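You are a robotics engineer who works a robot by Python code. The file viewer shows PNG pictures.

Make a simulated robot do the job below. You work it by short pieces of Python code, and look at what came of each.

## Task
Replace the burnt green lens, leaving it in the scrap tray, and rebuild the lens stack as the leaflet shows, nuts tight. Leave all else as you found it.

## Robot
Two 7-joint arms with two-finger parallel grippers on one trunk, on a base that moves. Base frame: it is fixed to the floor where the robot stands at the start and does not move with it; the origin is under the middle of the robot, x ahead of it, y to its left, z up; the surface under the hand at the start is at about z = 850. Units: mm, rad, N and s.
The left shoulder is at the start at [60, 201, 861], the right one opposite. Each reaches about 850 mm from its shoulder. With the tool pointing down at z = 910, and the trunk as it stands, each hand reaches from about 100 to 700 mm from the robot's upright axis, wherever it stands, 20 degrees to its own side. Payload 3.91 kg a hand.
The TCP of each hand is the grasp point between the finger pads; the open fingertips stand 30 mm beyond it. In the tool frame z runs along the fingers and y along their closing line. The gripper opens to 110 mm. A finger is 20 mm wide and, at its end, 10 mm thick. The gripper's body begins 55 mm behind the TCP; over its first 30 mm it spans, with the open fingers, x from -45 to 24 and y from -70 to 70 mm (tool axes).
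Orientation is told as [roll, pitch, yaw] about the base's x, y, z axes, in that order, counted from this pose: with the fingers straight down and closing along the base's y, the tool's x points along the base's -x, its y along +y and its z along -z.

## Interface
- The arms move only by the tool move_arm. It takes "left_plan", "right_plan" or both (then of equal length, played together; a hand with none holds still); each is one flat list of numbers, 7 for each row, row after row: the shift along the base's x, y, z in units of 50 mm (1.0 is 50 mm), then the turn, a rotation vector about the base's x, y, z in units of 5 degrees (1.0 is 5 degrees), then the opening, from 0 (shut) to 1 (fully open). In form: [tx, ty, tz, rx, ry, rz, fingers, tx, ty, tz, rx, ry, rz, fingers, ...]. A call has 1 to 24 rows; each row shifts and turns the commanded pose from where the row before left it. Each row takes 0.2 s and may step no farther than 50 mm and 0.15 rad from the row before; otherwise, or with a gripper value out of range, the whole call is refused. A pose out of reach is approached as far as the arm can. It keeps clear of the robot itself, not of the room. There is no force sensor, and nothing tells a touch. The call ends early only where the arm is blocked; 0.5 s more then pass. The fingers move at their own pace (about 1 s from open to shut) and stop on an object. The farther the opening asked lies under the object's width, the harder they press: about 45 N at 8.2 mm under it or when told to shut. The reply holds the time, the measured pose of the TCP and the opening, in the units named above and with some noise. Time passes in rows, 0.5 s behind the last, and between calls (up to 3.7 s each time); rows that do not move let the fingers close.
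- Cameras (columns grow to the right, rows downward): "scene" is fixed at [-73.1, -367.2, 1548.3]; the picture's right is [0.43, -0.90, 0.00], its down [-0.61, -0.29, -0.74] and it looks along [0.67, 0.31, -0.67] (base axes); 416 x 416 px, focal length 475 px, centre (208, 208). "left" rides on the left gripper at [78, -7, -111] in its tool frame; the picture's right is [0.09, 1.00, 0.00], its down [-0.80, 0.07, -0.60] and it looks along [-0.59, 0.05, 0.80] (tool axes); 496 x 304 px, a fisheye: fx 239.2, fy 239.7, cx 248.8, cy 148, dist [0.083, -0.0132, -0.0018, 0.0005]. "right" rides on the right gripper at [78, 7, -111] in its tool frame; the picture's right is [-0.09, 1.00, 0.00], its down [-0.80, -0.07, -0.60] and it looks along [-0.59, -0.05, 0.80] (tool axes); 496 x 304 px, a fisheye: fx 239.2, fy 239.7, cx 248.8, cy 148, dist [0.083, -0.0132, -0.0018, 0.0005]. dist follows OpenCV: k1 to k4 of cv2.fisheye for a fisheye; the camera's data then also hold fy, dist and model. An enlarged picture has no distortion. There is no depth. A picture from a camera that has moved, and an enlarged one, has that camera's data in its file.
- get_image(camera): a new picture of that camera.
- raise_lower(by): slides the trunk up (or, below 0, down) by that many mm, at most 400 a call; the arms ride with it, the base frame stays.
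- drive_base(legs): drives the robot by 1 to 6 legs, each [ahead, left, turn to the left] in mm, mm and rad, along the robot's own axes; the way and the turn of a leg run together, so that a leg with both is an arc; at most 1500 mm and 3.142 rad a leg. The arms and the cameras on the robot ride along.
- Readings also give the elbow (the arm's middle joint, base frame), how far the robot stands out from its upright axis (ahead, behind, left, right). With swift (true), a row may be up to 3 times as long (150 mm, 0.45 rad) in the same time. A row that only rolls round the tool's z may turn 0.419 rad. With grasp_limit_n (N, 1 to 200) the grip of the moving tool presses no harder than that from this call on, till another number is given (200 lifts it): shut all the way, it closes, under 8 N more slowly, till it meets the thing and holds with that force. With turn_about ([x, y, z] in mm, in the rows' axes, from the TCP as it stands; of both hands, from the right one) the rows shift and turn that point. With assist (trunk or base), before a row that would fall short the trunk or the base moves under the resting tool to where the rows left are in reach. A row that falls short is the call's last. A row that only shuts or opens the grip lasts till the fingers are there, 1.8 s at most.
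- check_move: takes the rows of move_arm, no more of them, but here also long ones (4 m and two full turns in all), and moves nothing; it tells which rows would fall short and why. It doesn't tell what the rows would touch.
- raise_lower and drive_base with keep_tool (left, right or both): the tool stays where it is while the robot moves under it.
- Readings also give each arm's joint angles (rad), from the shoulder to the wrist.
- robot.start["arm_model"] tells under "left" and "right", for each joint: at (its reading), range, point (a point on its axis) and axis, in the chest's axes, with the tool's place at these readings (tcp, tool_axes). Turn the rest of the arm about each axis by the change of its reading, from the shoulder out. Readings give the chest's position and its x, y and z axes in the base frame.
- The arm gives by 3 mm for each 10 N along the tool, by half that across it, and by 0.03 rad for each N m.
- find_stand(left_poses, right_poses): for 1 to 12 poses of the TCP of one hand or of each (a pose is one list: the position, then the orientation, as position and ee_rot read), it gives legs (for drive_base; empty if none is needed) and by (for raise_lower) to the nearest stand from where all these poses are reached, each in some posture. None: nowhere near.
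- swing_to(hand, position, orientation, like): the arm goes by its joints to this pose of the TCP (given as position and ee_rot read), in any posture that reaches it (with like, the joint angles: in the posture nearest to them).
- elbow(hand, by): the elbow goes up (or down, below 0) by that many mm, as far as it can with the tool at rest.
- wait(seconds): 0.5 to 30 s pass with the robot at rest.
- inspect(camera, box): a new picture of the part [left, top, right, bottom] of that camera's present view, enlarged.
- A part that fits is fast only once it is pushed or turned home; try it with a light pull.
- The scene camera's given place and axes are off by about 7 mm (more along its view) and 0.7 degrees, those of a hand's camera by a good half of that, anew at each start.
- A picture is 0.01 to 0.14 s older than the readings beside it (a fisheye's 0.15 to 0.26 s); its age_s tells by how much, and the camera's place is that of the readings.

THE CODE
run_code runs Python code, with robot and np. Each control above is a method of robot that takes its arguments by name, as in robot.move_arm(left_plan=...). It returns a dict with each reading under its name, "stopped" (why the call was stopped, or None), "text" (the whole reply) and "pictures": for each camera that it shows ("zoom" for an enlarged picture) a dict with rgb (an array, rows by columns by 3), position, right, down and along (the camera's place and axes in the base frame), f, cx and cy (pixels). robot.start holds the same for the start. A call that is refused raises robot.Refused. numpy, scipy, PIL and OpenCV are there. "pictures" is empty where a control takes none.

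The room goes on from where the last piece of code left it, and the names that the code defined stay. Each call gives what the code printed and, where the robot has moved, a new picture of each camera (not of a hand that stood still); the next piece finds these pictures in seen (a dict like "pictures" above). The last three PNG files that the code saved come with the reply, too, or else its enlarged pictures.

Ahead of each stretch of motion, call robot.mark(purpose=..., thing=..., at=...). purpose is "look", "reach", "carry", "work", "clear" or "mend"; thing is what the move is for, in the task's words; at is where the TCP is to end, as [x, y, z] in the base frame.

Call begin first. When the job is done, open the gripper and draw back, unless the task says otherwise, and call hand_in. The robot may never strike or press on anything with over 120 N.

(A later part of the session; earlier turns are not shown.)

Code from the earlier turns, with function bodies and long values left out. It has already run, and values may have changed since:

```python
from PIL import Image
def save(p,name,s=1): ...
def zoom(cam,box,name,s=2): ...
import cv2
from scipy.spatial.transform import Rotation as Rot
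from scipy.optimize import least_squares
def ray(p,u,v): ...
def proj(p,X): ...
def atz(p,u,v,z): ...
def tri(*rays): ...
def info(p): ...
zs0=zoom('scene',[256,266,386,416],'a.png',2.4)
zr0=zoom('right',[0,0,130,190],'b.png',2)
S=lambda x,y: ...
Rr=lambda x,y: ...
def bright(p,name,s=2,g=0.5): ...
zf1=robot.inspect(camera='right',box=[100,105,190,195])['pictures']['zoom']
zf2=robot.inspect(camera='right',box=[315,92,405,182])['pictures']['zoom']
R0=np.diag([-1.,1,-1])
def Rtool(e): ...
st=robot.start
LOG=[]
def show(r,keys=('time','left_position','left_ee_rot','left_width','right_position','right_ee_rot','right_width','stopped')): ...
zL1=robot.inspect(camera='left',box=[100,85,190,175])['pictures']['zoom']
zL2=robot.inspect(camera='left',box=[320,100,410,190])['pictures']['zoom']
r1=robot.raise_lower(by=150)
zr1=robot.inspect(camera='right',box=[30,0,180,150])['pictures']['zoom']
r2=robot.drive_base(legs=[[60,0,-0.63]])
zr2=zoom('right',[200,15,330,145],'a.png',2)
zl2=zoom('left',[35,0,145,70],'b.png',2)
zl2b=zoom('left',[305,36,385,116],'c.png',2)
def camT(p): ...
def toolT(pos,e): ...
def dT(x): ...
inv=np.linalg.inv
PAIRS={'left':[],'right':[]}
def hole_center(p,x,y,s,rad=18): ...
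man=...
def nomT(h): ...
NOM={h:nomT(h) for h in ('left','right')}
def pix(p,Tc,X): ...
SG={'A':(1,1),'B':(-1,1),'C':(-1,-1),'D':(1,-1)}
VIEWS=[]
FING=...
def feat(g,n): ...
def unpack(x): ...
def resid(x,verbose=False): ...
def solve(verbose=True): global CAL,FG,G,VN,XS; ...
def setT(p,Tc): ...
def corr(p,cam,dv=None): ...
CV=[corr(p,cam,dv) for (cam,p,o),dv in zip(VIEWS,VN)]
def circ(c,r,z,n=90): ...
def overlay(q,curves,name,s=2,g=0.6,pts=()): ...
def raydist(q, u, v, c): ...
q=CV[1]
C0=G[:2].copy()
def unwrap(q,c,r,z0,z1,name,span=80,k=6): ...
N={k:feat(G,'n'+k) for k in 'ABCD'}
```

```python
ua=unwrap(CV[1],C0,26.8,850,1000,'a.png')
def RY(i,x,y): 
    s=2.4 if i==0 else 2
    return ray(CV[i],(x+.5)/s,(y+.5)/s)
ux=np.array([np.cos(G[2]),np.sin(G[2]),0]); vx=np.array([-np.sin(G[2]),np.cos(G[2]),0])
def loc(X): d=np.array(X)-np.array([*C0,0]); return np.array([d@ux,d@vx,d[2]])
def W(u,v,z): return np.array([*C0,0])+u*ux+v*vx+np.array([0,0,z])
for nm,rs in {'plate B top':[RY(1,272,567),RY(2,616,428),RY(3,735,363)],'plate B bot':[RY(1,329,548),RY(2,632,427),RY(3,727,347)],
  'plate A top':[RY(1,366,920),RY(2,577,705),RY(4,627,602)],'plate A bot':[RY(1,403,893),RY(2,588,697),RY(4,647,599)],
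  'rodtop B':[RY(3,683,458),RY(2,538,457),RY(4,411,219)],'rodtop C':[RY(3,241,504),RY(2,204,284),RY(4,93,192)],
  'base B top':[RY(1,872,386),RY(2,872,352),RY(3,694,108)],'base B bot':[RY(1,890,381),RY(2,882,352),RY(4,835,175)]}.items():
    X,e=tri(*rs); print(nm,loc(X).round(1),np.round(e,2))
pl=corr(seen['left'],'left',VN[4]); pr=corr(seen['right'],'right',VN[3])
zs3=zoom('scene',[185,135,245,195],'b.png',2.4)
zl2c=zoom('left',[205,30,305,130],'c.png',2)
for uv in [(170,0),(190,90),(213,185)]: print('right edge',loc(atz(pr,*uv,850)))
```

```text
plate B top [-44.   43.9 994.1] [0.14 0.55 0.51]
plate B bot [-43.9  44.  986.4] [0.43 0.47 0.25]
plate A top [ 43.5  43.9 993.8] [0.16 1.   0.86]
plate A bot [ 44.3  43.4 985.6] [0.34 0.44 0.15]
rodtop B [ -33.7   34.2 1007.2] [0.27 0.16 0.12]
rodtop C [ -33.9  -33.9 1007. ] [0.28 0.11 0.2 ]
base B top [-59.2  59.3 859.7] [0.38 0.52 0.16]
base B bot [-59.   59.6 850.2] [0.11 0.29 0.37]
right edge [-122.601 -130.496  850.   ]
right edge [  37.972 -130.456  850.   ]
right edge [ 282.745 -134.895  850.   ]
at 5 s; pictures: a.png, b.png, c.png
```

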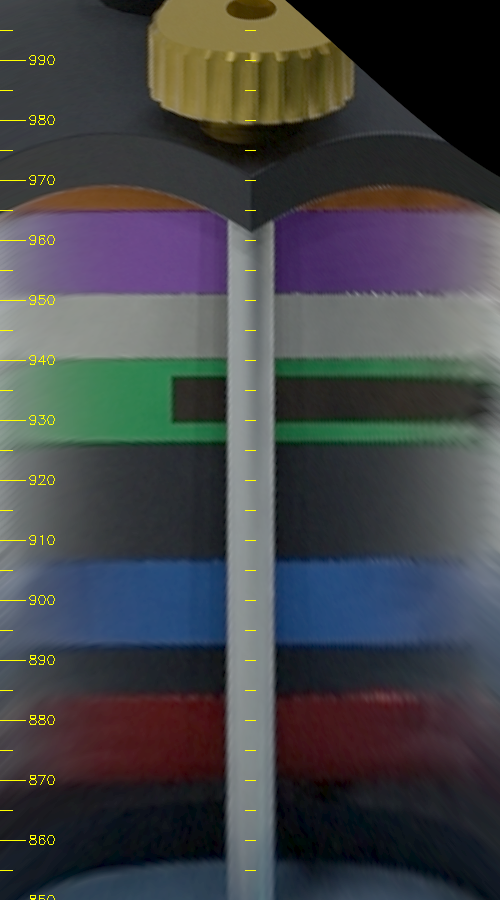

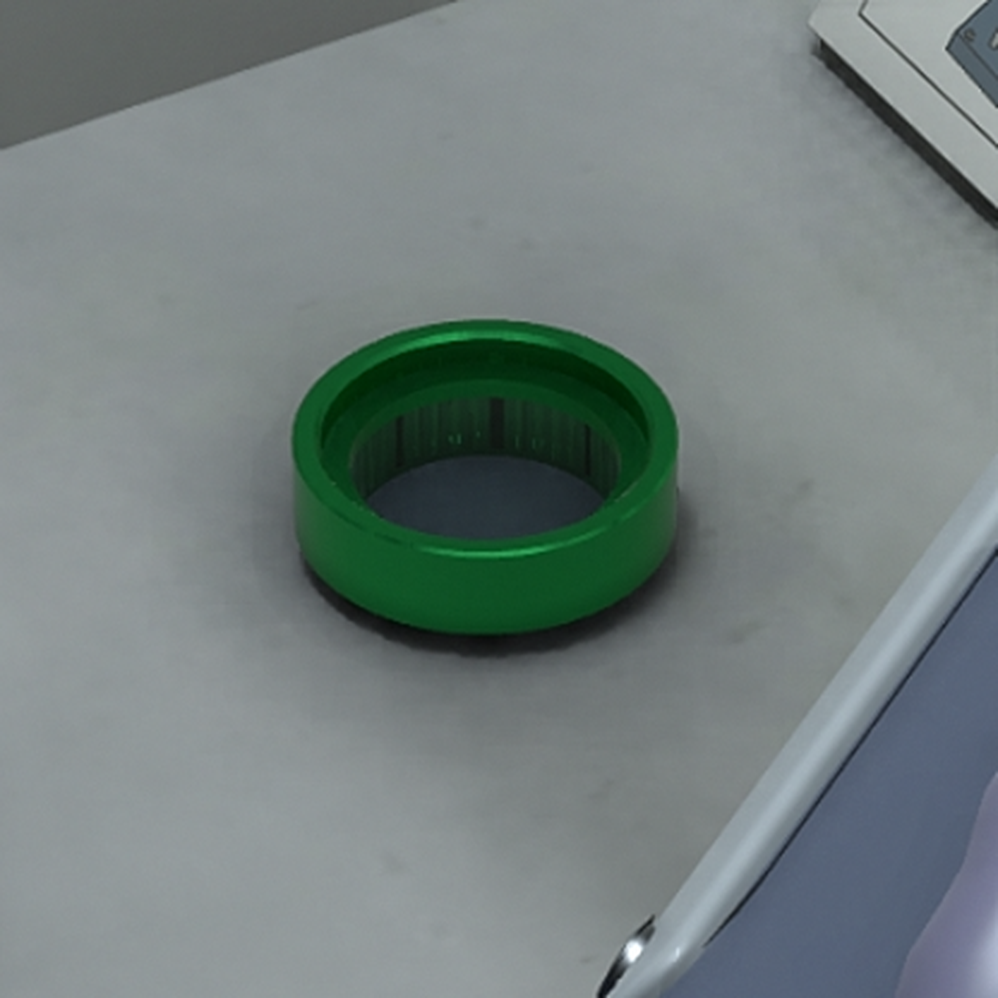

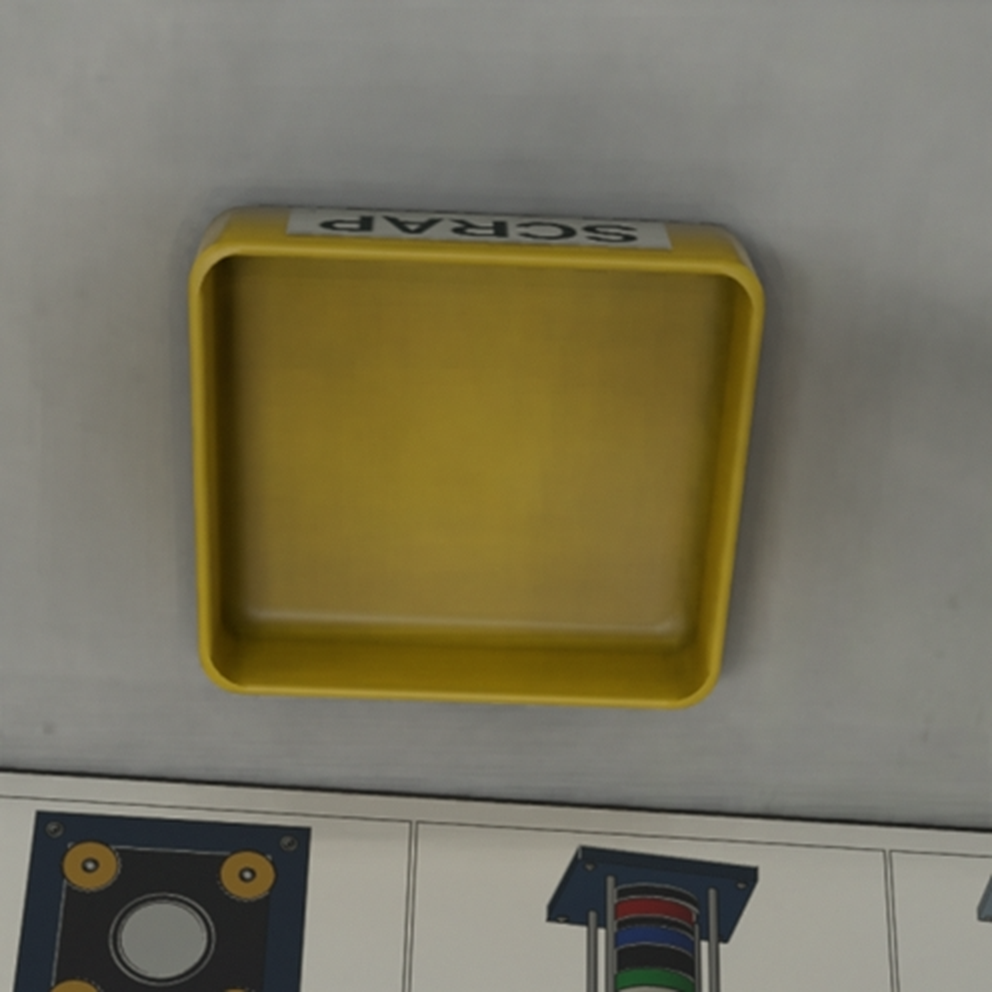

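```python
AM=robot.start['arm_model']
def fk(h,q):
    m=AM[h]; T=np.eye(4)
    for i in range(7):
        ax=np.array(m['axis'][i]); ax=ax/np.linalg.norm(ax); p=np.array(m['point'][i])
        R=Rot.from_rotvec(ax*(q[i]-m['at'][i])).as_matrix(); A=np.eye(4); A[:3,:3]=R; A[:3,3]=p-R@p; T=T@A
    E=np.eye(4); E[:3,:3]=np.array(m['tool_axes']).T; E[:3,3]=m['tcp']; return T@E
def chestT(r):
    T=np.eye(4); T[:3,:3]=np.array(r['chest axes']).T; T[:3,3]=r['chest position']; return T
def ik(h,q,Tw,r):
    q=np.array(q,float); Tt=inv(chestT(r))@Tw
    def err(q):
        T=fk(h,q); return np.concatenate([(Tt[:3,3]-T[:3,3])/300,Rot.from_matrix(Tt[:3,:3]@T[:3,:3].T).as_rotvec()])
    for it in range(200):
        e=err(q)
        if np.linalg.norm(e)<1e-5: break
        J=np.stack([(e-err(q+1e-5*np.eye(7)[i]))/1e-5 for i in range(7)],1)
        dq=np.linalg.pinv(J)@e; q+=dq*min(1,0.1/np.abs(dq).max())
    return q,np.linalg.norm(err(q))
for h in ('left','right'): print(h,(chestT(r2)@fk(h,r2[h+'_joint angles']))[:3,3],r2[h+'_position'],(camT(seen[h])@inv(NOM[h]))[:3,3])
PSI=G[2]
for k in 'ABCD':
    q,e=ik('right',r2['right_joint angles'],toolT(N[k]+[0,0,20],[0,0,PSI]),r2); print(k,q,e,'yaw range',PSI+q[6]-3,PSI+q[6]+3)
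zs3c=corr(zs3,'scene'); zl2bc=corr(zl2b,'left',VN[4]); zl2cc=corr(zl2c,'left',VN[4])
print('lens',loc(atz(zl2bc,458/2,559/2,868)),loc(atz(zs3c,485/2.4,437/2.4,868)))
print('tray',[loc(atz(zl2cc,x/2,y/2,880)).round() for x,y in [(190,245),(768,265),(722,710),(200,693)]])
for nm,h,X in [('lens','left',W(170,560,885)),('stackL','left',W(0,0,960)),('stackLup','left',W(0,0,1070)),('nutspot','right',W(-60,130,885)),('platespot','right',W(190,0,895)),('up','right',W(0,-150,1090))]:
    print(nm,ik(h,r2[h+'_joint angles'],toolT(X,[0,0,PSI]),r2))
```

```text
left [ 525.986 -124.021 1244.38 ] [525.9, -125.5, 1242.5] [ 525.365 -126.754 1242.77 ]
right [ 273.137 -323.661 1143.48 ] [272.7, -325.2, 1143.4] [ 271.343 -325.433 1143.548]
A [-0.558  0.437 -0.07   1.608 -0.29   1.28   0.584] 1.6098837847776373e-06 yaw range -3.0457052495306183 2.9542947504693817
B [-0.626  0.282 -0.038  1.827 -0.294  1.245  0.696] 2.823203791651421e-06 yaw range -2.9334452977202847 3.0665547022797153
C [-0.527  0.166 -0.106  1.891 -0.317  1.249  0.53 ] 3.076310583382336e-06 yaw range -3.099858864075713 2.900141135924287
D [-0.463  0.339 -0.127  1.669 -0.301  1.27   0.432] 2.1020937309293155e-06 yaw range -3.1977880376209584 2.8022119623790416
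lens [129.277 508.747 868.   ] [128.957 509.199 868.   ]
tray [array([ 95., 244., 880.]), array([ 91., 363., 880.]), array([190., 368., 880.]), array([194., 246., 880.])]
lens (array([ 0.357,  0.782, -0.116,  1.039, -0.254,  1.185, -0.337]), np.float64(5.9047518478684524e-09))
stackL (array([-0.695,  0.777,  0.143,  1.498, -0.37 ,  1.161,  1.027]), np.float64(1.8338938515123183e-10))
stackLup (array([-0.738,  0.688,  0.175,  1.276, -0.33 ,  1.473,  0.987]), np.float64(8.005950754476751e-11))
nutspot (array([-0.745,  0.665, -0.02 ,  1.952, -0.349,  0.793,  0.99 ]), np.float64(8.016028127959789e-07))
platespot (array([-0.304,  0.926, -0.12 ,  1.171, -0.269,  1.143,  0.334]), np.float64(3.0574074276268925e-07))
up (array([-0.362,  0.101, -0.232,  1.641, -0.326,  1.456,  0.16 ]), np.float64(2.881615786290441e-07))
at 5 s; pictures: none, as the robot has not moved
```

```python
CMD={'right':dict(p=np.array([273.0,-325.4,1143.5]),yaw=-0.648,g=110.),'left':dict(p=np.array([525.7,-126.2,1242.8]),yaw=-0.649,g=110.)}
def rows_for(h,wps,vmax=40,wmax=0.145):
    """wps: dicts with p, yaw, g (mm), n (rows), v, w"""
    c=dict(CMD[h]); rows=[]
    for w in wps:
        p=np.array(w.get('p',c['p']),float); y=w.get('yaw',c['yaw']); g=w.get('g',c['g'])
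        if 'dz' in w: p=p+[0,0,w['dz']]
        d=p-c['p']; dy=y-c['yaw']
        n=max(w.get('n',1),int(np.ceil(np.linalg.norm(d)/w.get('v',vmax)-1e-9)),int(np.ceil(abs(dy)/w.get('w',wmax)-1e-9)))
        for i in range(n): rows.append([*(d/n/50),0,0,np.degrees(dy/n)/5,float(np.clip(g/110,0,1))])
        c=dict(p=p,yaw=y,g=g)
    return rows,c
LAST=None
def go(right=None,left=None,quiet=False,**kw):
    global LAST
    R={};E={}
    for h,w in (('right',right),('left',left)):
        if w is not None: R[h],E[h]=rows_for(h,w)
    n=max(len(v) for v in R.values())
    for h in R: R[h]+= [[0,0,0,0,0,0,R[h][-1][6]]]*(n-len(R[h]))
    k=int(np.ceil(n/24)); cuts=np.linspace(0,n,k+1).round().astype(int)
    for a,b in zip(cuts[:-1],cuts[1:]):
        r=robot.move_arm(**{h+'_plan':[float(x) for row in R[h][a:b] for x in row] for h in R},**kw); LAST=r
        for h in R:
            S_=np.array(R[h][a:b]); CMD[h]=dict(p=CMD[h]['p']+S_[:,:3].sum(0)*50,yaw=CMD[h]['yaw']+np.radians(S_[:,5].sum()*5),g=S_[-1,6]*110)
        if r['stopped']:
            print('STOPPED',r['text']); raise RuntimeError('stopped')
    for h in R:
        e=np.array(r[h+'_ee_rot']); dyaw=(e[2]-CMD[h]['yaw']+np.pi)%(2*np.pi)-np.pi
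        if not quiet: print(h,'t',r['time'],'cmd',CMD[h]['p'].round(1),round(CMD[h]['yaw'],3),'err',(np.array(r[h+'_position'])-CMD[h]['p']).round(1),'rp',e[:2],'dyaw',round(dyaw,3),'w',r[h+'_width'],'j7',r[h+'_joint angles'][6])
        LOG.append((h,dict(CMD[h]),{k:v for k,v in r.items() if k!='pictures'}))
    return r
tgt=N['C']+[0,0,30+22]
robot.mark(purpose='reach',thing='near right nut',at=[float(x) for x in N['C']+[0,0,20.5]])
try:
    r=go(right=[dict(p=tgt,yaw=-2.85,g=34,w=0.3)])
except robot.Refused as e:
    print('refused',e)
    r=go(right=[dict(p=tgt,yaw=-2.85,g=34)])
print(r['text'])
```

```text
refused row 1 steps farther than a row can; nothing moved
right t 8.7 cmd [ 262.6 -343.3 1061.8] -2.85 err [-0.3 -1.3  0.9] rp [ 0.002 -0.005] dyaw 0.003 w 34.2 j7 2.733
time: 8.7
left_position: [526.5, -126.5, 1242.7]
left_ee_rot: [-0.001, 0.001, -0.646]
left_width: 110.1
left_joint angles: [-0.347, 0.333, 0.061, 0.942, -0.374, 1.984, 0.276]
left_elbow: [352.4, 103.3, 1322.6]
right_position: [262.3, -344.6, 1062.7]
right_ee_rot: [0.002, -0.005, -2.847]
right_width: 34.2
right_joint angles: [-0.672, 0.138, -0.229, 1.819, -0.293, 1.354, 2.733]
right_elbow: [-41.6, -308.5, 1335.0]
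right joints allow a turn about the tool's z of: [0.349, -5.76]
trunk travel left (down, up): [-455.0, 135.0]
robot x, y, heading: [55.7, -17.6, -0.647]
stands out: [488.0, 287.0, 348.0, 360.0]
chest position: [57.5, -18.8, 1010.4]
chest axes: [[0.7982, -0.6023, -0.0014], [0.6023, 0.7982, 0.0], [0.0011, -0.0008, 1.0]]
at 9 s; pictures: scene, right
```

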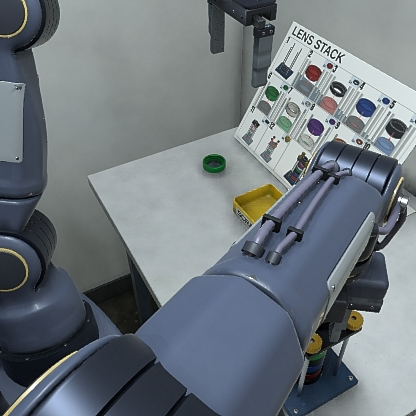

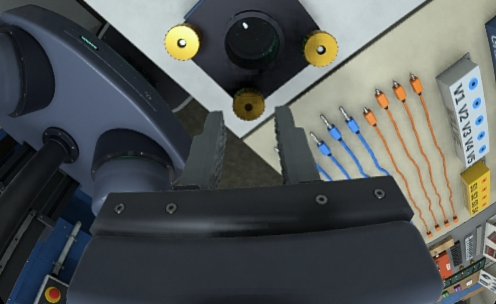

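```python
def zoom_at(cam,X,half=22,base=None):
    base=base or robot.get_image(camera=cam)['pictures'][cam]
    u,v=proj(corr(base,cam),X)[0]
    Wd,H=(416,416) if cam=='scene' else (496,304)
    l=int(np.clip(round(u-half),0,Wd-2*half)); t=int(np.clip(round(v-half),0,H-2*half))
    return robot.inspect(camera=cam,box=[l,t,l+2*half,t+2*half])['pictures']['zoom']
def find_hole(z,cam,X):
    q=corr(z,cam); u,v=proj(q,X)[0]; d=np.linalg.norm(X-q['position'])
    rad=6.5*z['f']/((X-q['position'])@q['along'])
    for i in range(2): u,v=hole_center(z,u,v,1,rad)
    return (u,v)
def sheet(pics,name,cols=3,size=400,g=0.7,marks=None):
    ims=[]
    for i,p in enumerate(pics):
        a=((np.asarray(p['rgb'])/255.)**g*255).astype('uint8'); s=size/a.shape[1]; a=cv2.resize(a,(size,size),interpolation=cv2.INTER_AREA if s<1 else cv2.INTER_CUBIC)
        if marks:
            for u,v in marks[i]: cv2.drawMarker(a,(int(u*s),int(v*s)),(255,0,0),cv2.MARKER_CROSS,10,1)
        ims.append(a)
    while len(ims)%cols: ims.append(np.zeros_like(ims[0]))
    Image.fromarray(np.vstack([np.hstack(ims[i:i+cols]) for i in range(0,len(ims),cols)])).save(name)
z=robot.inspect(camera='right',box=[155,0,345,190])['pictures']['zoom']; zr3=z
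o={'n'+k:find_hole(z,'right',N[k]) for k in 'BCD'}
q=corr(z,'right')
for n,uv in o.items(): print(n,np.round(uv,1),proj(q,N[n[1]])[0],atz(q,*uv,G[4])-N[n[1]])
sheet([z],'a.png',1,992,marks=[list(o.values())])
print((camT(z)@inv(NOM['right']))[:3,3])
```

```text
nB [ 83.1 139.9] [ 80.638 128.691] [-2.81  -0.756  0.   ]
nC [244.6 299.9] [243.995 291.985] [-2.853 -0.795  0.   ]
nD [418.7 157. ] [420.004 145.915] [-2.882 -0.812  0.   ]
[ 261.123 -344.291 1062.127]
at 9 s; pictures: a.png
```

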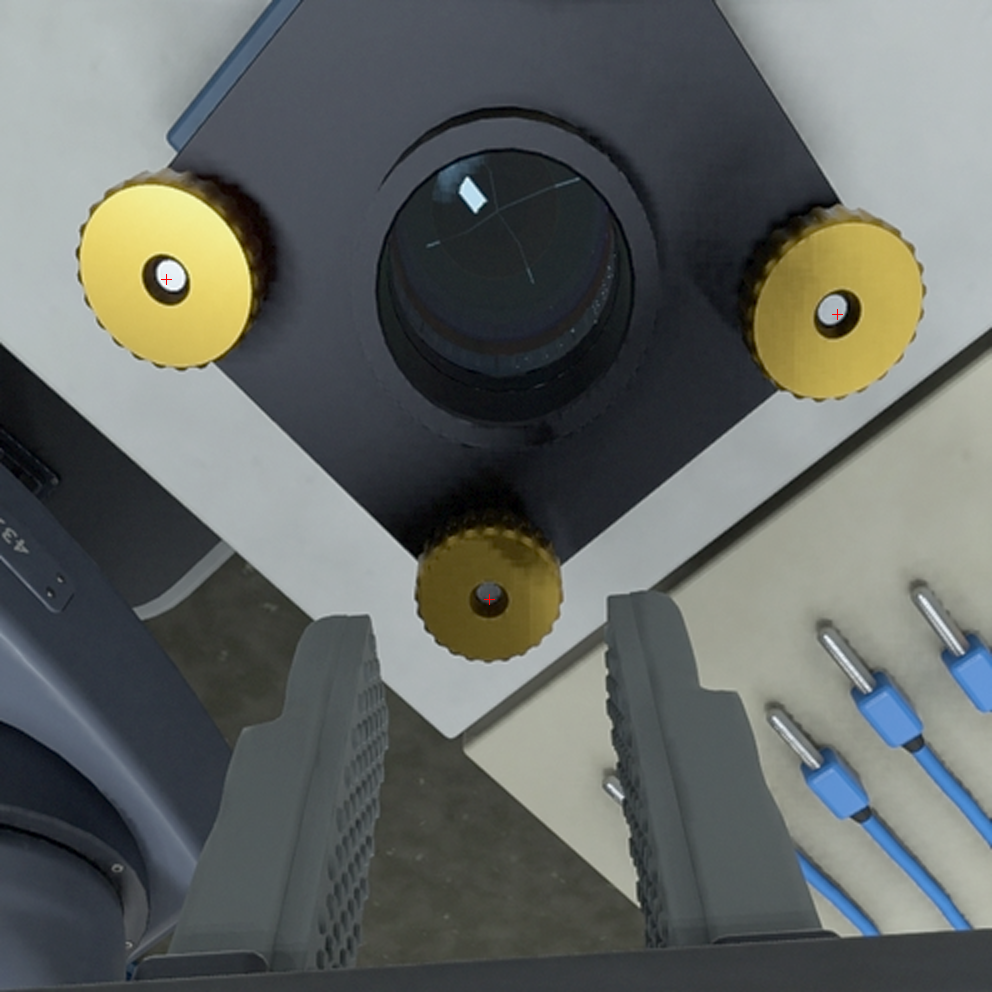

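```python
VIEWS.append(('right',zr3,o))
solve()
N={k:feat(G,'n'+k) for k in 'ABCD'}; print(N)
def toolpose(i):
    cam,p,o=VIEWS[i]; return camT(p)@inv(NOM[cam])@dT(VN[i])
T=toolpose(-1); print(T[:3,3],Rot.from_matrix(T[:3,:3]@R0).as_euler('xyz'),'nut in tool',(inv(T)@np.append(N['C'],1))[:3])
print('FK',(chestT(LAST)@fk('right',LAST['right_joint angles']))[:3,3])
```

```text
scene [-0.   0.2  0.1 -0.  -0.1 -0.   0.2  0.1 -0.1  0.1  0.  -0.3] [ 0.  0.  0.  0. -0. -0.]
right [-0.2 -0.2  0.3  0.1  0.1 -0.  -0.1 -0.  -0.1  0.1] [ 0.746  0.007  0.064 -0.    -0.     0.   ]
right [-0.2 -0.5  0.  -0.3  0.1  0.1  0.1 -0.2 -0.2  0.4 -0.1  0.1  0.   0.3] [ 1.838 -0.324 -0.045  0.     0.     0.001]
right [ 0.1  0.1 -0.2 -0.  -0.  -0.1 -0.   0.   0.3 -0.   0.2  0.1] [-0.947  0.507  0.04  -0.001 -0.001  0.   ]
left [-0.1 -0.3 -0.   0.9 -0.1 -0.3 -0.3 -0.1  0.3 -0.2  0.4 -0. ] [-0.064 -0.088 -0.312 -0.     0.     0.001]
right [-0.1 -0.1 -0.1  0.   0.1 -0.2] [ 1.784 -0.093  0.092  0.     0.    -0.   ]
f right [1.  2.5]
f right [0.5 0.2]
f right [-1.2 -1.3]
f right [-0.2  0.4]
f left [ 0.9 -0.4]
f left [-0.3  1.5]
f left [-0.3 -0.1]
f left [-0.5 -1.1]
G [ 309.261 -335.944   -0.631   33.989 1010.11    50.996  862.843 1016.   ] sd [ 0.388  0.488  0.002  0.088  0.822  0.143  1.145 20.   ]
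{'left': array([-3.219,  0.577,  6.707, -0.001, -0.005,  0.   ]), 'right': array([-0.618, -2.942, -3.694, -0.004, -0.   ,  0.002]), 'scene': array([-2.891, 11.028, -0.052, -0.013, -0.008,  0.01 ])} [ 9.579 29.765] cost 29.273069712258074
[0.392 0.414 0.478 0.002 0.002 0.001 0.31  0.354 0.486 0.001 0.002 0.001]
{'A': array([ 356.758, -328.552, 1010.11 ]), 'B': array([ 301.87 , -288.448, 1010.11 ]), 'C': array([ 261.765, -343.336, 1010.11 ]), 'D': array([ 316.653, -383.44 , 1010.11 ])}
[ 262.804 -343.688 1062.03 ] [ 0.001 -0.003 -2.849] nut in tool [-0.753 -0.664 51.922]
FK [ 261.386 -342.619 1062.219]
at 9 s; pictures: none, as the robot has not moved
```

```python
PC=np.array([261.6,-343.0,1030.4])
r=go(right=[dict(p=PC+[0,0,12],v=20),dict(p=PC,v=12),dict(g=12)])
za=robot.inspect(camera='right',box=[205,85,295,175])['pictures']['zoom']; bright(za,'a.png',2,.7)
```

```text
right t 10.8 cmd [ 261.6 -343.  1030.4] -2.85 err [-1.  -2.  -0.4] rp [-0.002  0.001] dyaw 0.001 w 22.6 j7 2.726
at 11 s; pictures: scene, right, a.png
```

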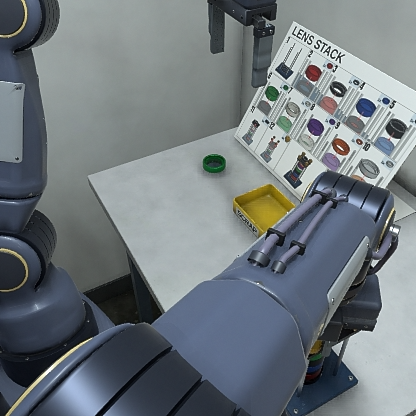

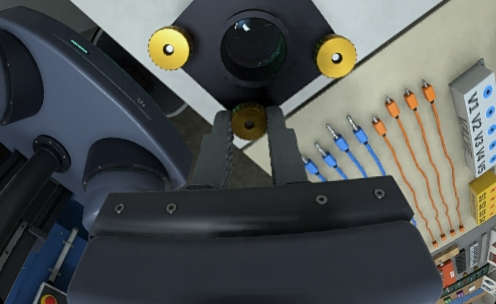

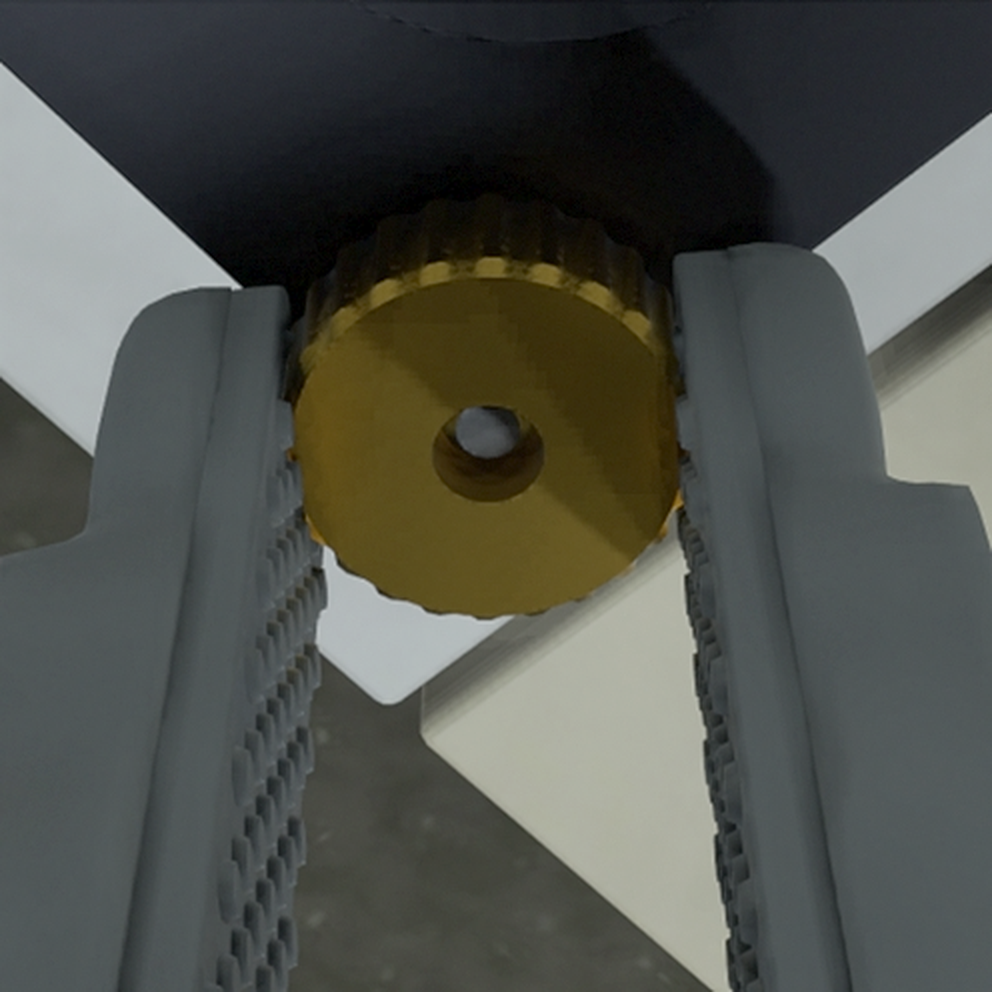

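```python
def camtool(cam): return NOM[cam]@dT(CAL[cam])
def intool(z,cam): return setT(z,camtool(cam))
def pose_from(cam,obs,Tprior,sig=(2,2,1.0,.003,.003,.003),pxs=0.5):
    """obs: list of (pic, X, uv) -> tool pose in the stack's (fit) frame"""
    def f(x):
        T=Tprior@dT(x); Tc=T@camtool(cam)
        return np.concatenate([(pix(p,Tc,X)[0]-uv)/(pxs*max(1,p['f']/700)) for p,X,uv in obs]+[x/np.array(sig)])
    s=least_squares(f,np.zeros(6)); return Tprior@dT(s.x),s.cost
def cmdT(h): return toolT(CMD[h]['p'],[0,0,CMD[h]['yaw']])
def eul(T): return Rot.from_matrix(T[:3,:3]@R0).as_euler('xyz')
def asposed(p,cam,T): return setT(p,T@camtool(cam))
def zoomT(cam,T,X,half=25):
    base=robot.start['pictures'][cam]
    u,v=proj(asposed(base,cam,T),X)[0]
    if not(5<u<491 and 5<v<185): return None
    l=int(np.clip(round(u-half),0,496-2*half)); t=int(np.clip(round(v-half),0,304-2*half))
    return robot.inspect(camera=cam,box=[l,t,l+2*half,t+2*half])['pictures']['zoom']
def holeT(z,cam,T,X):
    q=asposed(z,cam,T); u,v=proj(q,X)[0]; rad=6.5*z['f']/((X-q['position'])@q['along'])
    for i in range(2): u,v=hole_center(z,u,v,1,rad)
    return np.array([u,v])
T=cmdT('right'); obs=[]
for k in 'BCD':
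    z=zoomT('right',T,N[k]); obs.append((z,N[k],holeT(z,'right',T,N[k])))
sheet([o[0] for o in obs],'a.png',marks=[[o[2]] for o in obs])
T,c=pose_from('right',obs,T); print(T[:3,3]-CMD['right']['p'],eul(T),c,'nut in tool',(inv(T)@np.append(N['C'],1))[:3])
def roll(h,dyaw,w=0.40): return dict(yaw=CMD[h]['yaw']+dyaw,w=w)
robot.mark(purpose='work',thing='near right nut (unscrew)',at=[float(x) for x in PC])
r=go(right=[roll('right',0.4,0.14)])
zb=robot.inspect(camera='right',box=[205,85,295,175])['pictures']['zoom']; bright(zb,'b.png',2,.7)
```

```text
[-2.096 -1.074  0.099] [-0.     0.    -2.847] 1.3119245420075223 nut in tool [ 2.373 -0.042 20.39 ]
right t 11.8 cmd [ 261.6 -343.  1030.4] -2.45 err [-0.1 -2.3  0.3] rp [-0.002 -0.004] dyaw -0.012 w 22.6 j7 2.347
at 12 s; pictures: scene, right, a.png, b.png
```

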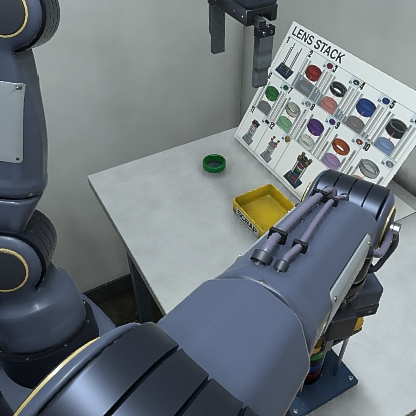

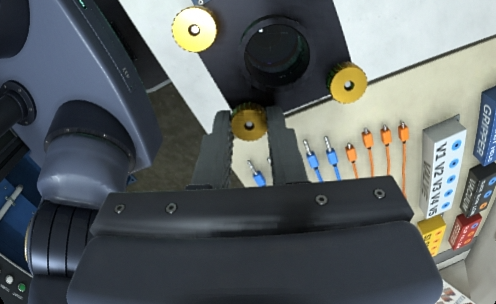

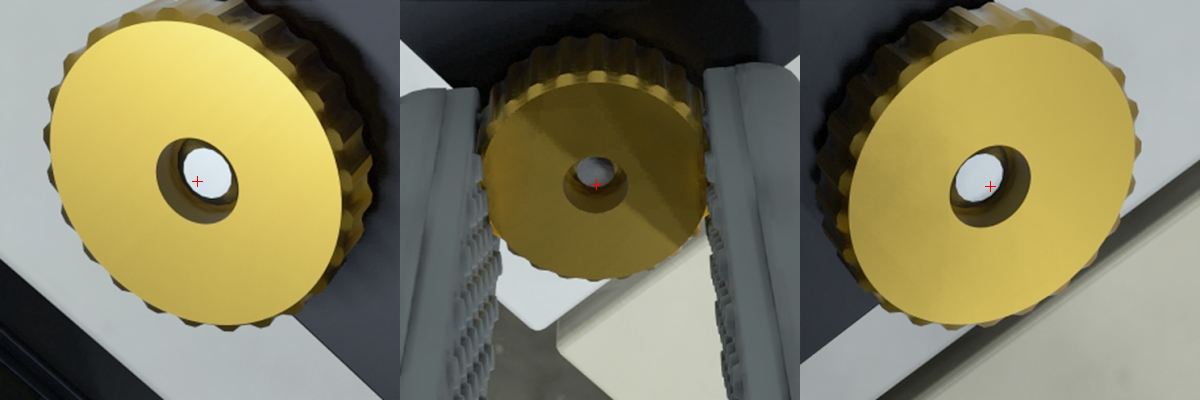

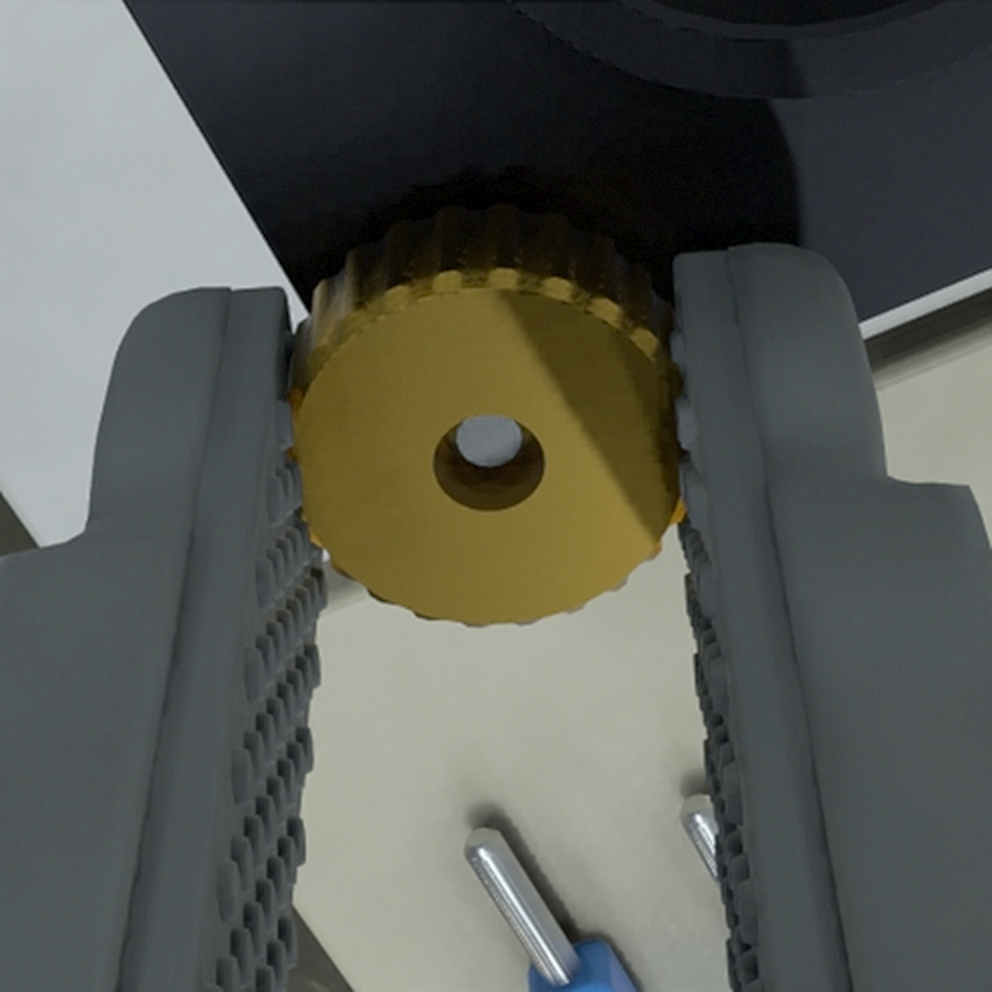

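```python
def rim(z,cam='right',zt=20.3,r=11.9):
    q=intool(z,cam); X=np.array([0,0,zt]); u,v=proj(q,X)[0]; rad=6.5*z['f']/((X-q['position'])@q['along'])
    for i in range(3): u,v=hole_center(z,u,v,1,rad)
    c=atz(q,u,v,zt)
    th=np.radians(np.arange(-60,60,.25))
    rows=[]
    for rr,dz in [(11.3,0),(11.6,0),(11.9,0),(12.1,.3),(12.2,1),(12.2,2),(12.2,3),(12.2,4),(12.2,5),(12.2,6)]:
        P=proj(q,np.stack([c[0]+rr*np.cos(th),c[1]+rr*np.sin(th),np.full_like(th,zt+dz)],1))-.5
        rows.append(cv2.remap(np.asarray(z['rgb']).astype('uint8'),P[None,:,0].astype('f4'),P[None,:,1].astype('f4'),cv2.INTER_LINEAR)[0])
    a=np.array(rows); s=a[2:4,:,0].mean(0).astype(float); s-=np.polyval(np.polyfit(th,s,3),th)
    sp={n:np.sum(s*np.hanning(len(s))*np.exp(-1j*n*th)) for n in range(16,36)}; nb=max(sp,key=lambda n:abs(sp[n]))
    return c,nb,np.degrees(-np.angle(sp[24])/24),a
r=go(right=[roll('right',0.9,0.3)])
zc=robot.inspect(camera='right',box=[205,85,295,175])['pictures']['zoom']; bright(zc,'b.png',2,.7)
A=[]
for z in (za,zb,zc):
    c,nb,ph,a=rim(z); print(c,nb,ph); A.append(cv2.resize(((a/255.)**.5*255).astype('uint8'),(960,100)))
Image.fromarray(np.vstack(A)).save('a.png')
```

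```text
right t 12.7 cmd [ 261.6 -343.  1030.4] -1.55 err [ 1.5 -3.2 -0.9] rp [ 0.    -0.006] dyaw -0.006 w 22.6 j7 1.461
[ 2.425  0.051 20.3  ] 24 5.351710241818628
[ 1.708 -0.063 20.3  ] 24 -5.88327383770435
[ 1.655 -0.031 20.3  ] 26 -5.121412611015734
at 13 s; pictures: scene, right, b.png, a.png
```

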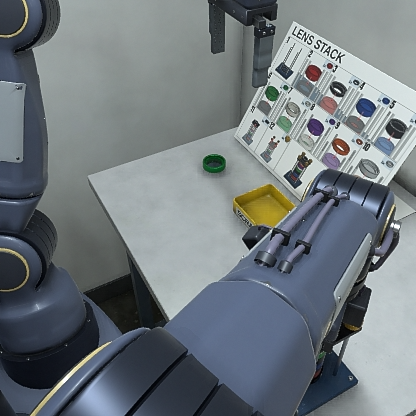

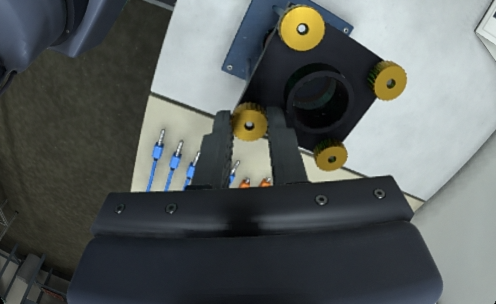

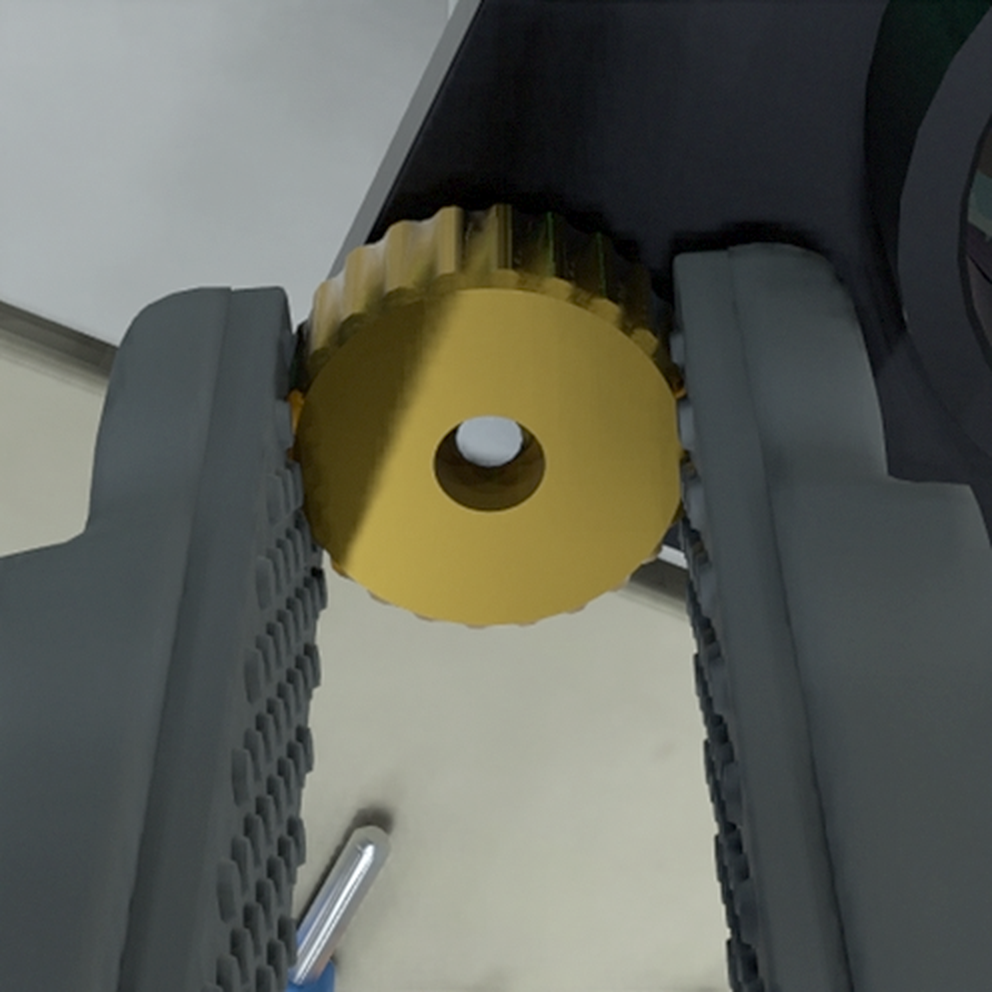

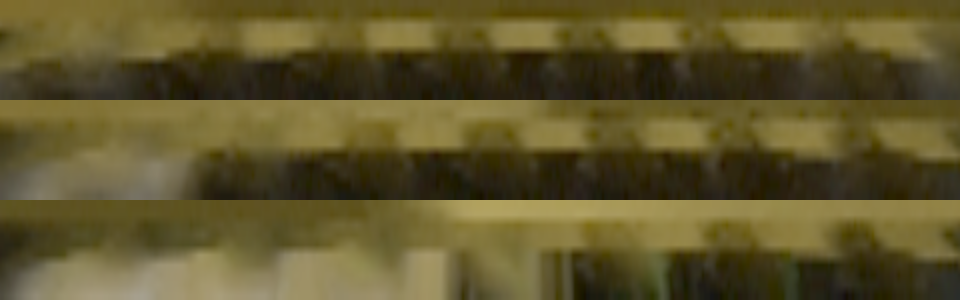

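```python
r=go(right=[dict(yaw=2.8,w=0.4)])
print([l for l in r['text'].split('\n') if 'allow' in l or 'right_joint' in l])
zd=robot.inspect(camera='right',box=[205,85,295,175])['pictures']['zoom']; bright(zd,'b.png',2,.7)
print(rim(zd)[:3])
def survey(h='right',keys='ABCD',held=None,T=None):
    T=cmdT(h) if T is None else T; obs=[]; hz=None
    for k in keys:
        z=zoomT(h,T,N[k])
        if z is None: continue
        ob=(z,N[k],holeT(z,h,T,N[k]))
        if k==held: hz=ob
        else: obs.append(ob)
    al=obs+([hz] if hz else [])
    sheet([o[0] for o in al],'a.png',cols=len(al),marks=[[o[2]] for o in al],size=300)
    T,c=pose_from(h,obs,T); print('tool-cmd',(T[:3,3]-CMD[h]['p']).round(2),eul(T),'cost',round(c,1),'n',len(obs))
    if hz:
        d,zz=raydist(asposed(hz[0],h,T),*hz[2],N[held]); print('held nut top z',round(zz,2),'miss',round(d,2),'in tool',(inv(T)@np.array([*N[held][:2],zz,1]))[:3])
    return T
T=survey(held='C')
```

```text
right t 15.3 cmd [ 261.6 -343.  1030.4] 2.8 err [-0.6 -0.8  0.3] rp [ 0.    -0.004] dyaw -0.001 w 22.6 j7 -2.834
['right_joint angles: [-0.185, 0.166, 0.283, 1.894, -0.374, 1.278, -2.834]', "right joints allow a turn about the tool's z of: [5.934, -0.175]"]
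(array([ 3.219,  0.414, 20.3  ]), 21, np.float64(-3.0004382807239125))
tool-cmd [ 0.07 -0.84  5.42] [-0.013 -0.004  2.865] cost 309.9 n 2
held nut top z 1009.98 miss 0.22 in tool [ 0.053 -0.177 25.843]
at 15 s; pictures: scene, right, b.png, a.png
```

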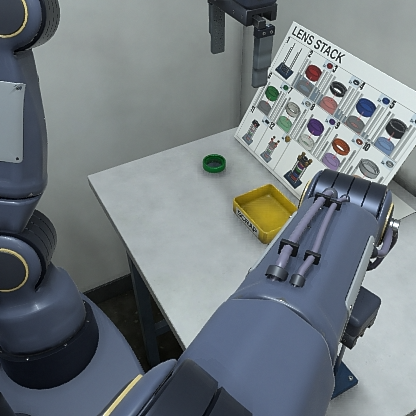

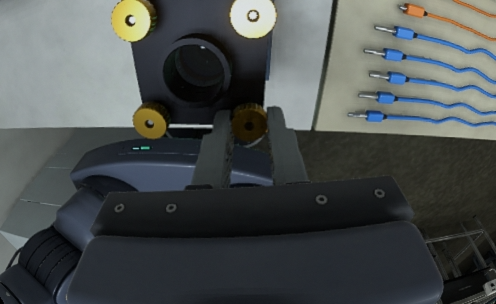

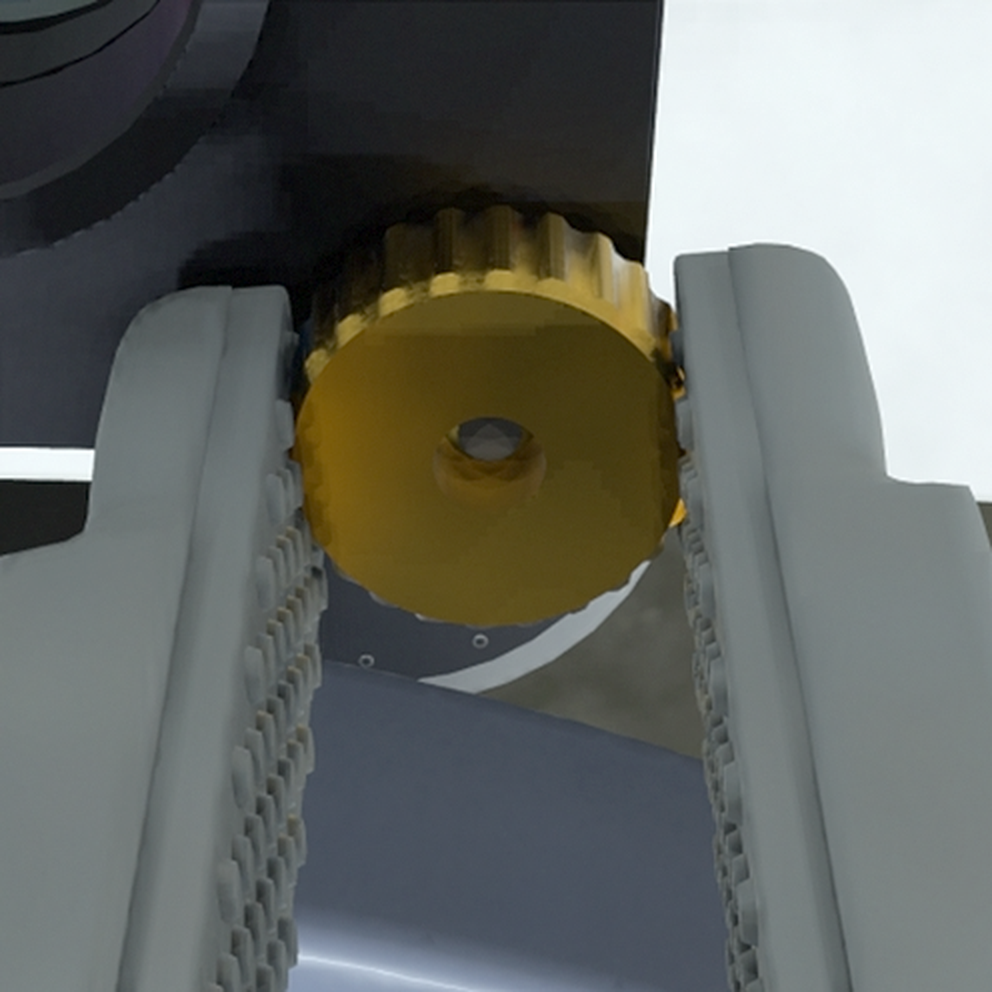

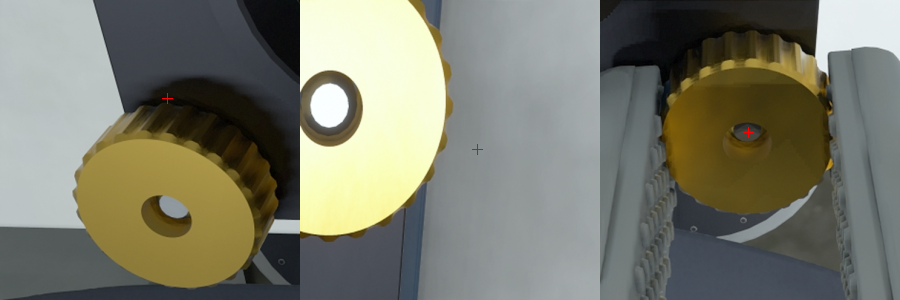

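```python
T=survey(held='C')
zd=robot.inspect(camera='right',box=[205,85,295,175])['pictures']['zoom']; bright(zd,'b.png',2,.7)
p=robot.get_image(camera='right')['pictures']['right']; save(p,'c.png',2); print(info(p))
```

```text
tool-cmd [ 0.09 -0.83  5.4 ] [-0.013 -0.004  2.865] cost 309.1 n 2
held nut top z 1009.86 miss 0.08 in tool [ 0.039 -0.159 25.953]
{'position': array([ 332.1, -378.2, 1141.7]), 'right': array([-0.416, -0.909,  0.001]), 'down': array([-0.729,  0.334,  0.598]), 'along': array([-0.544,  0.248, -0.801]), 'f': 239.2, 'cx': 248.8, 'cy': 148.0, 'fy': 239.7, 'dist': array([ 0.083, -0.013, -0.002,  0.001]), 'model': 'fisheye', 'age_s': 0.24}
at 15 s; pictures: a.png, b.png, c.png
```

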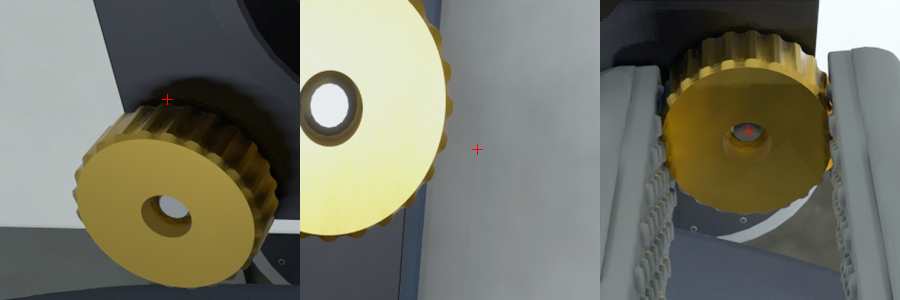

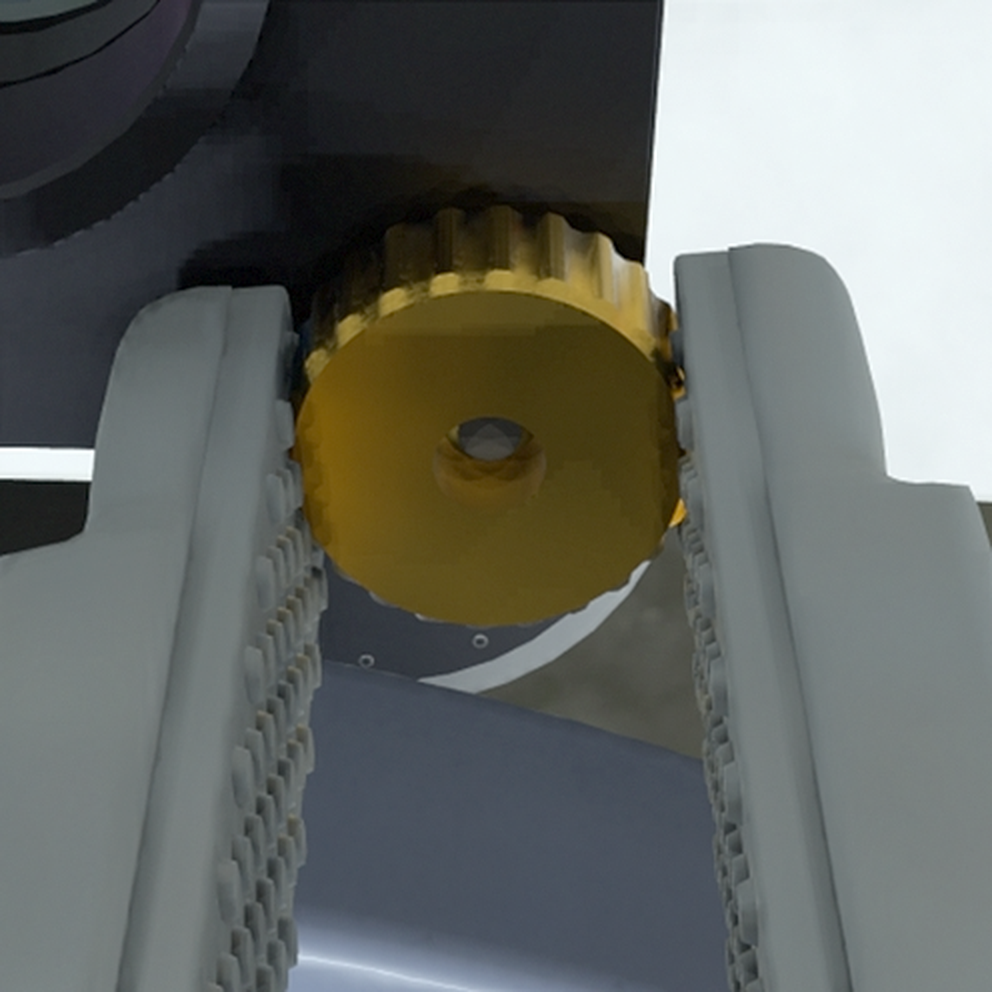

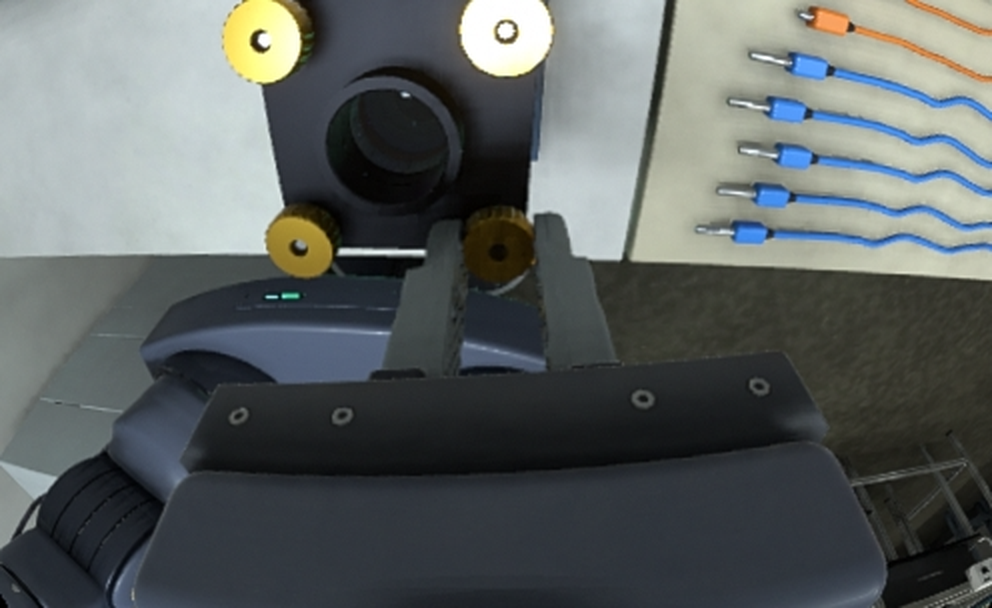

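```python
GO=32; GC=12
def regrip(h,P,tipz,yaw,lift=1012.):
    """open, lift over the tube, wind the wrist to yaw, sink and close; tipz = fingertip height for the new grip"""
    zl=max(lift,tipz)+30; s=np.sign(yaw-CMD[h]['yaw']); up=zl-CMD[h]['p'][2]; down=zl-(tipz+30)
    w=[dict(g=GO)]
    w+=[dict(p=[P[0],P[1],zl],yaw=CMD[h]['yaw']+s*0.1)]
    if down>0.5:
        w+=[dict(yaw=yaw-s*0.16,w=0.41),dict(p=[P[0],P[1],zl-0.25*down],yaw=yaw-s*0.02),dict(p=[P[0],P[1],tipz+30+0.15*down],yaw=yaw),dict(p=[P[0],P[1],tipz+30])]
    else:
        w+=[dict(yaw=yaw-s*0.1,w=0.41),dict(yaw=yaw)]
    w+=[dict(g=GC)]
    return w
r=go(right=regrip('right',PC,1001.8,-3.0))
print([l for l in r['text'].split('\n') if 'allow' in l or 'right_joint' in l])
T=survey(held='C')
ze=robot.inspect(camera='right',box=[205,85,295,175])['pictures']['zoom']; bright(ze,'b.png',2,.7)
```

```text
right t 20.5 cmd [ 261.6 -343.  1031.8] -3.0 err [ 2.1 -0.7  0.7] rp [ 0.    -0.002] dyaw 0.004 w 23.1 j7 2.883
['right_joint angles: [-0.639, 0.164, -0.225, 1.887, -0.298, 1.255, 2.883]', "right joints allow a turn about the tool's z of: [0.175, -5.934]"]
tool-cmd [ 0.68 -0.34  1.07] [-0.001  0.    -2.996] cost 1.6 n 2
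held nut top z 1009.3 miss 0.63 in tool [-0.52  -0.054 23.576]
at 21 s; pictures: scene, right, a.png, b.png
```

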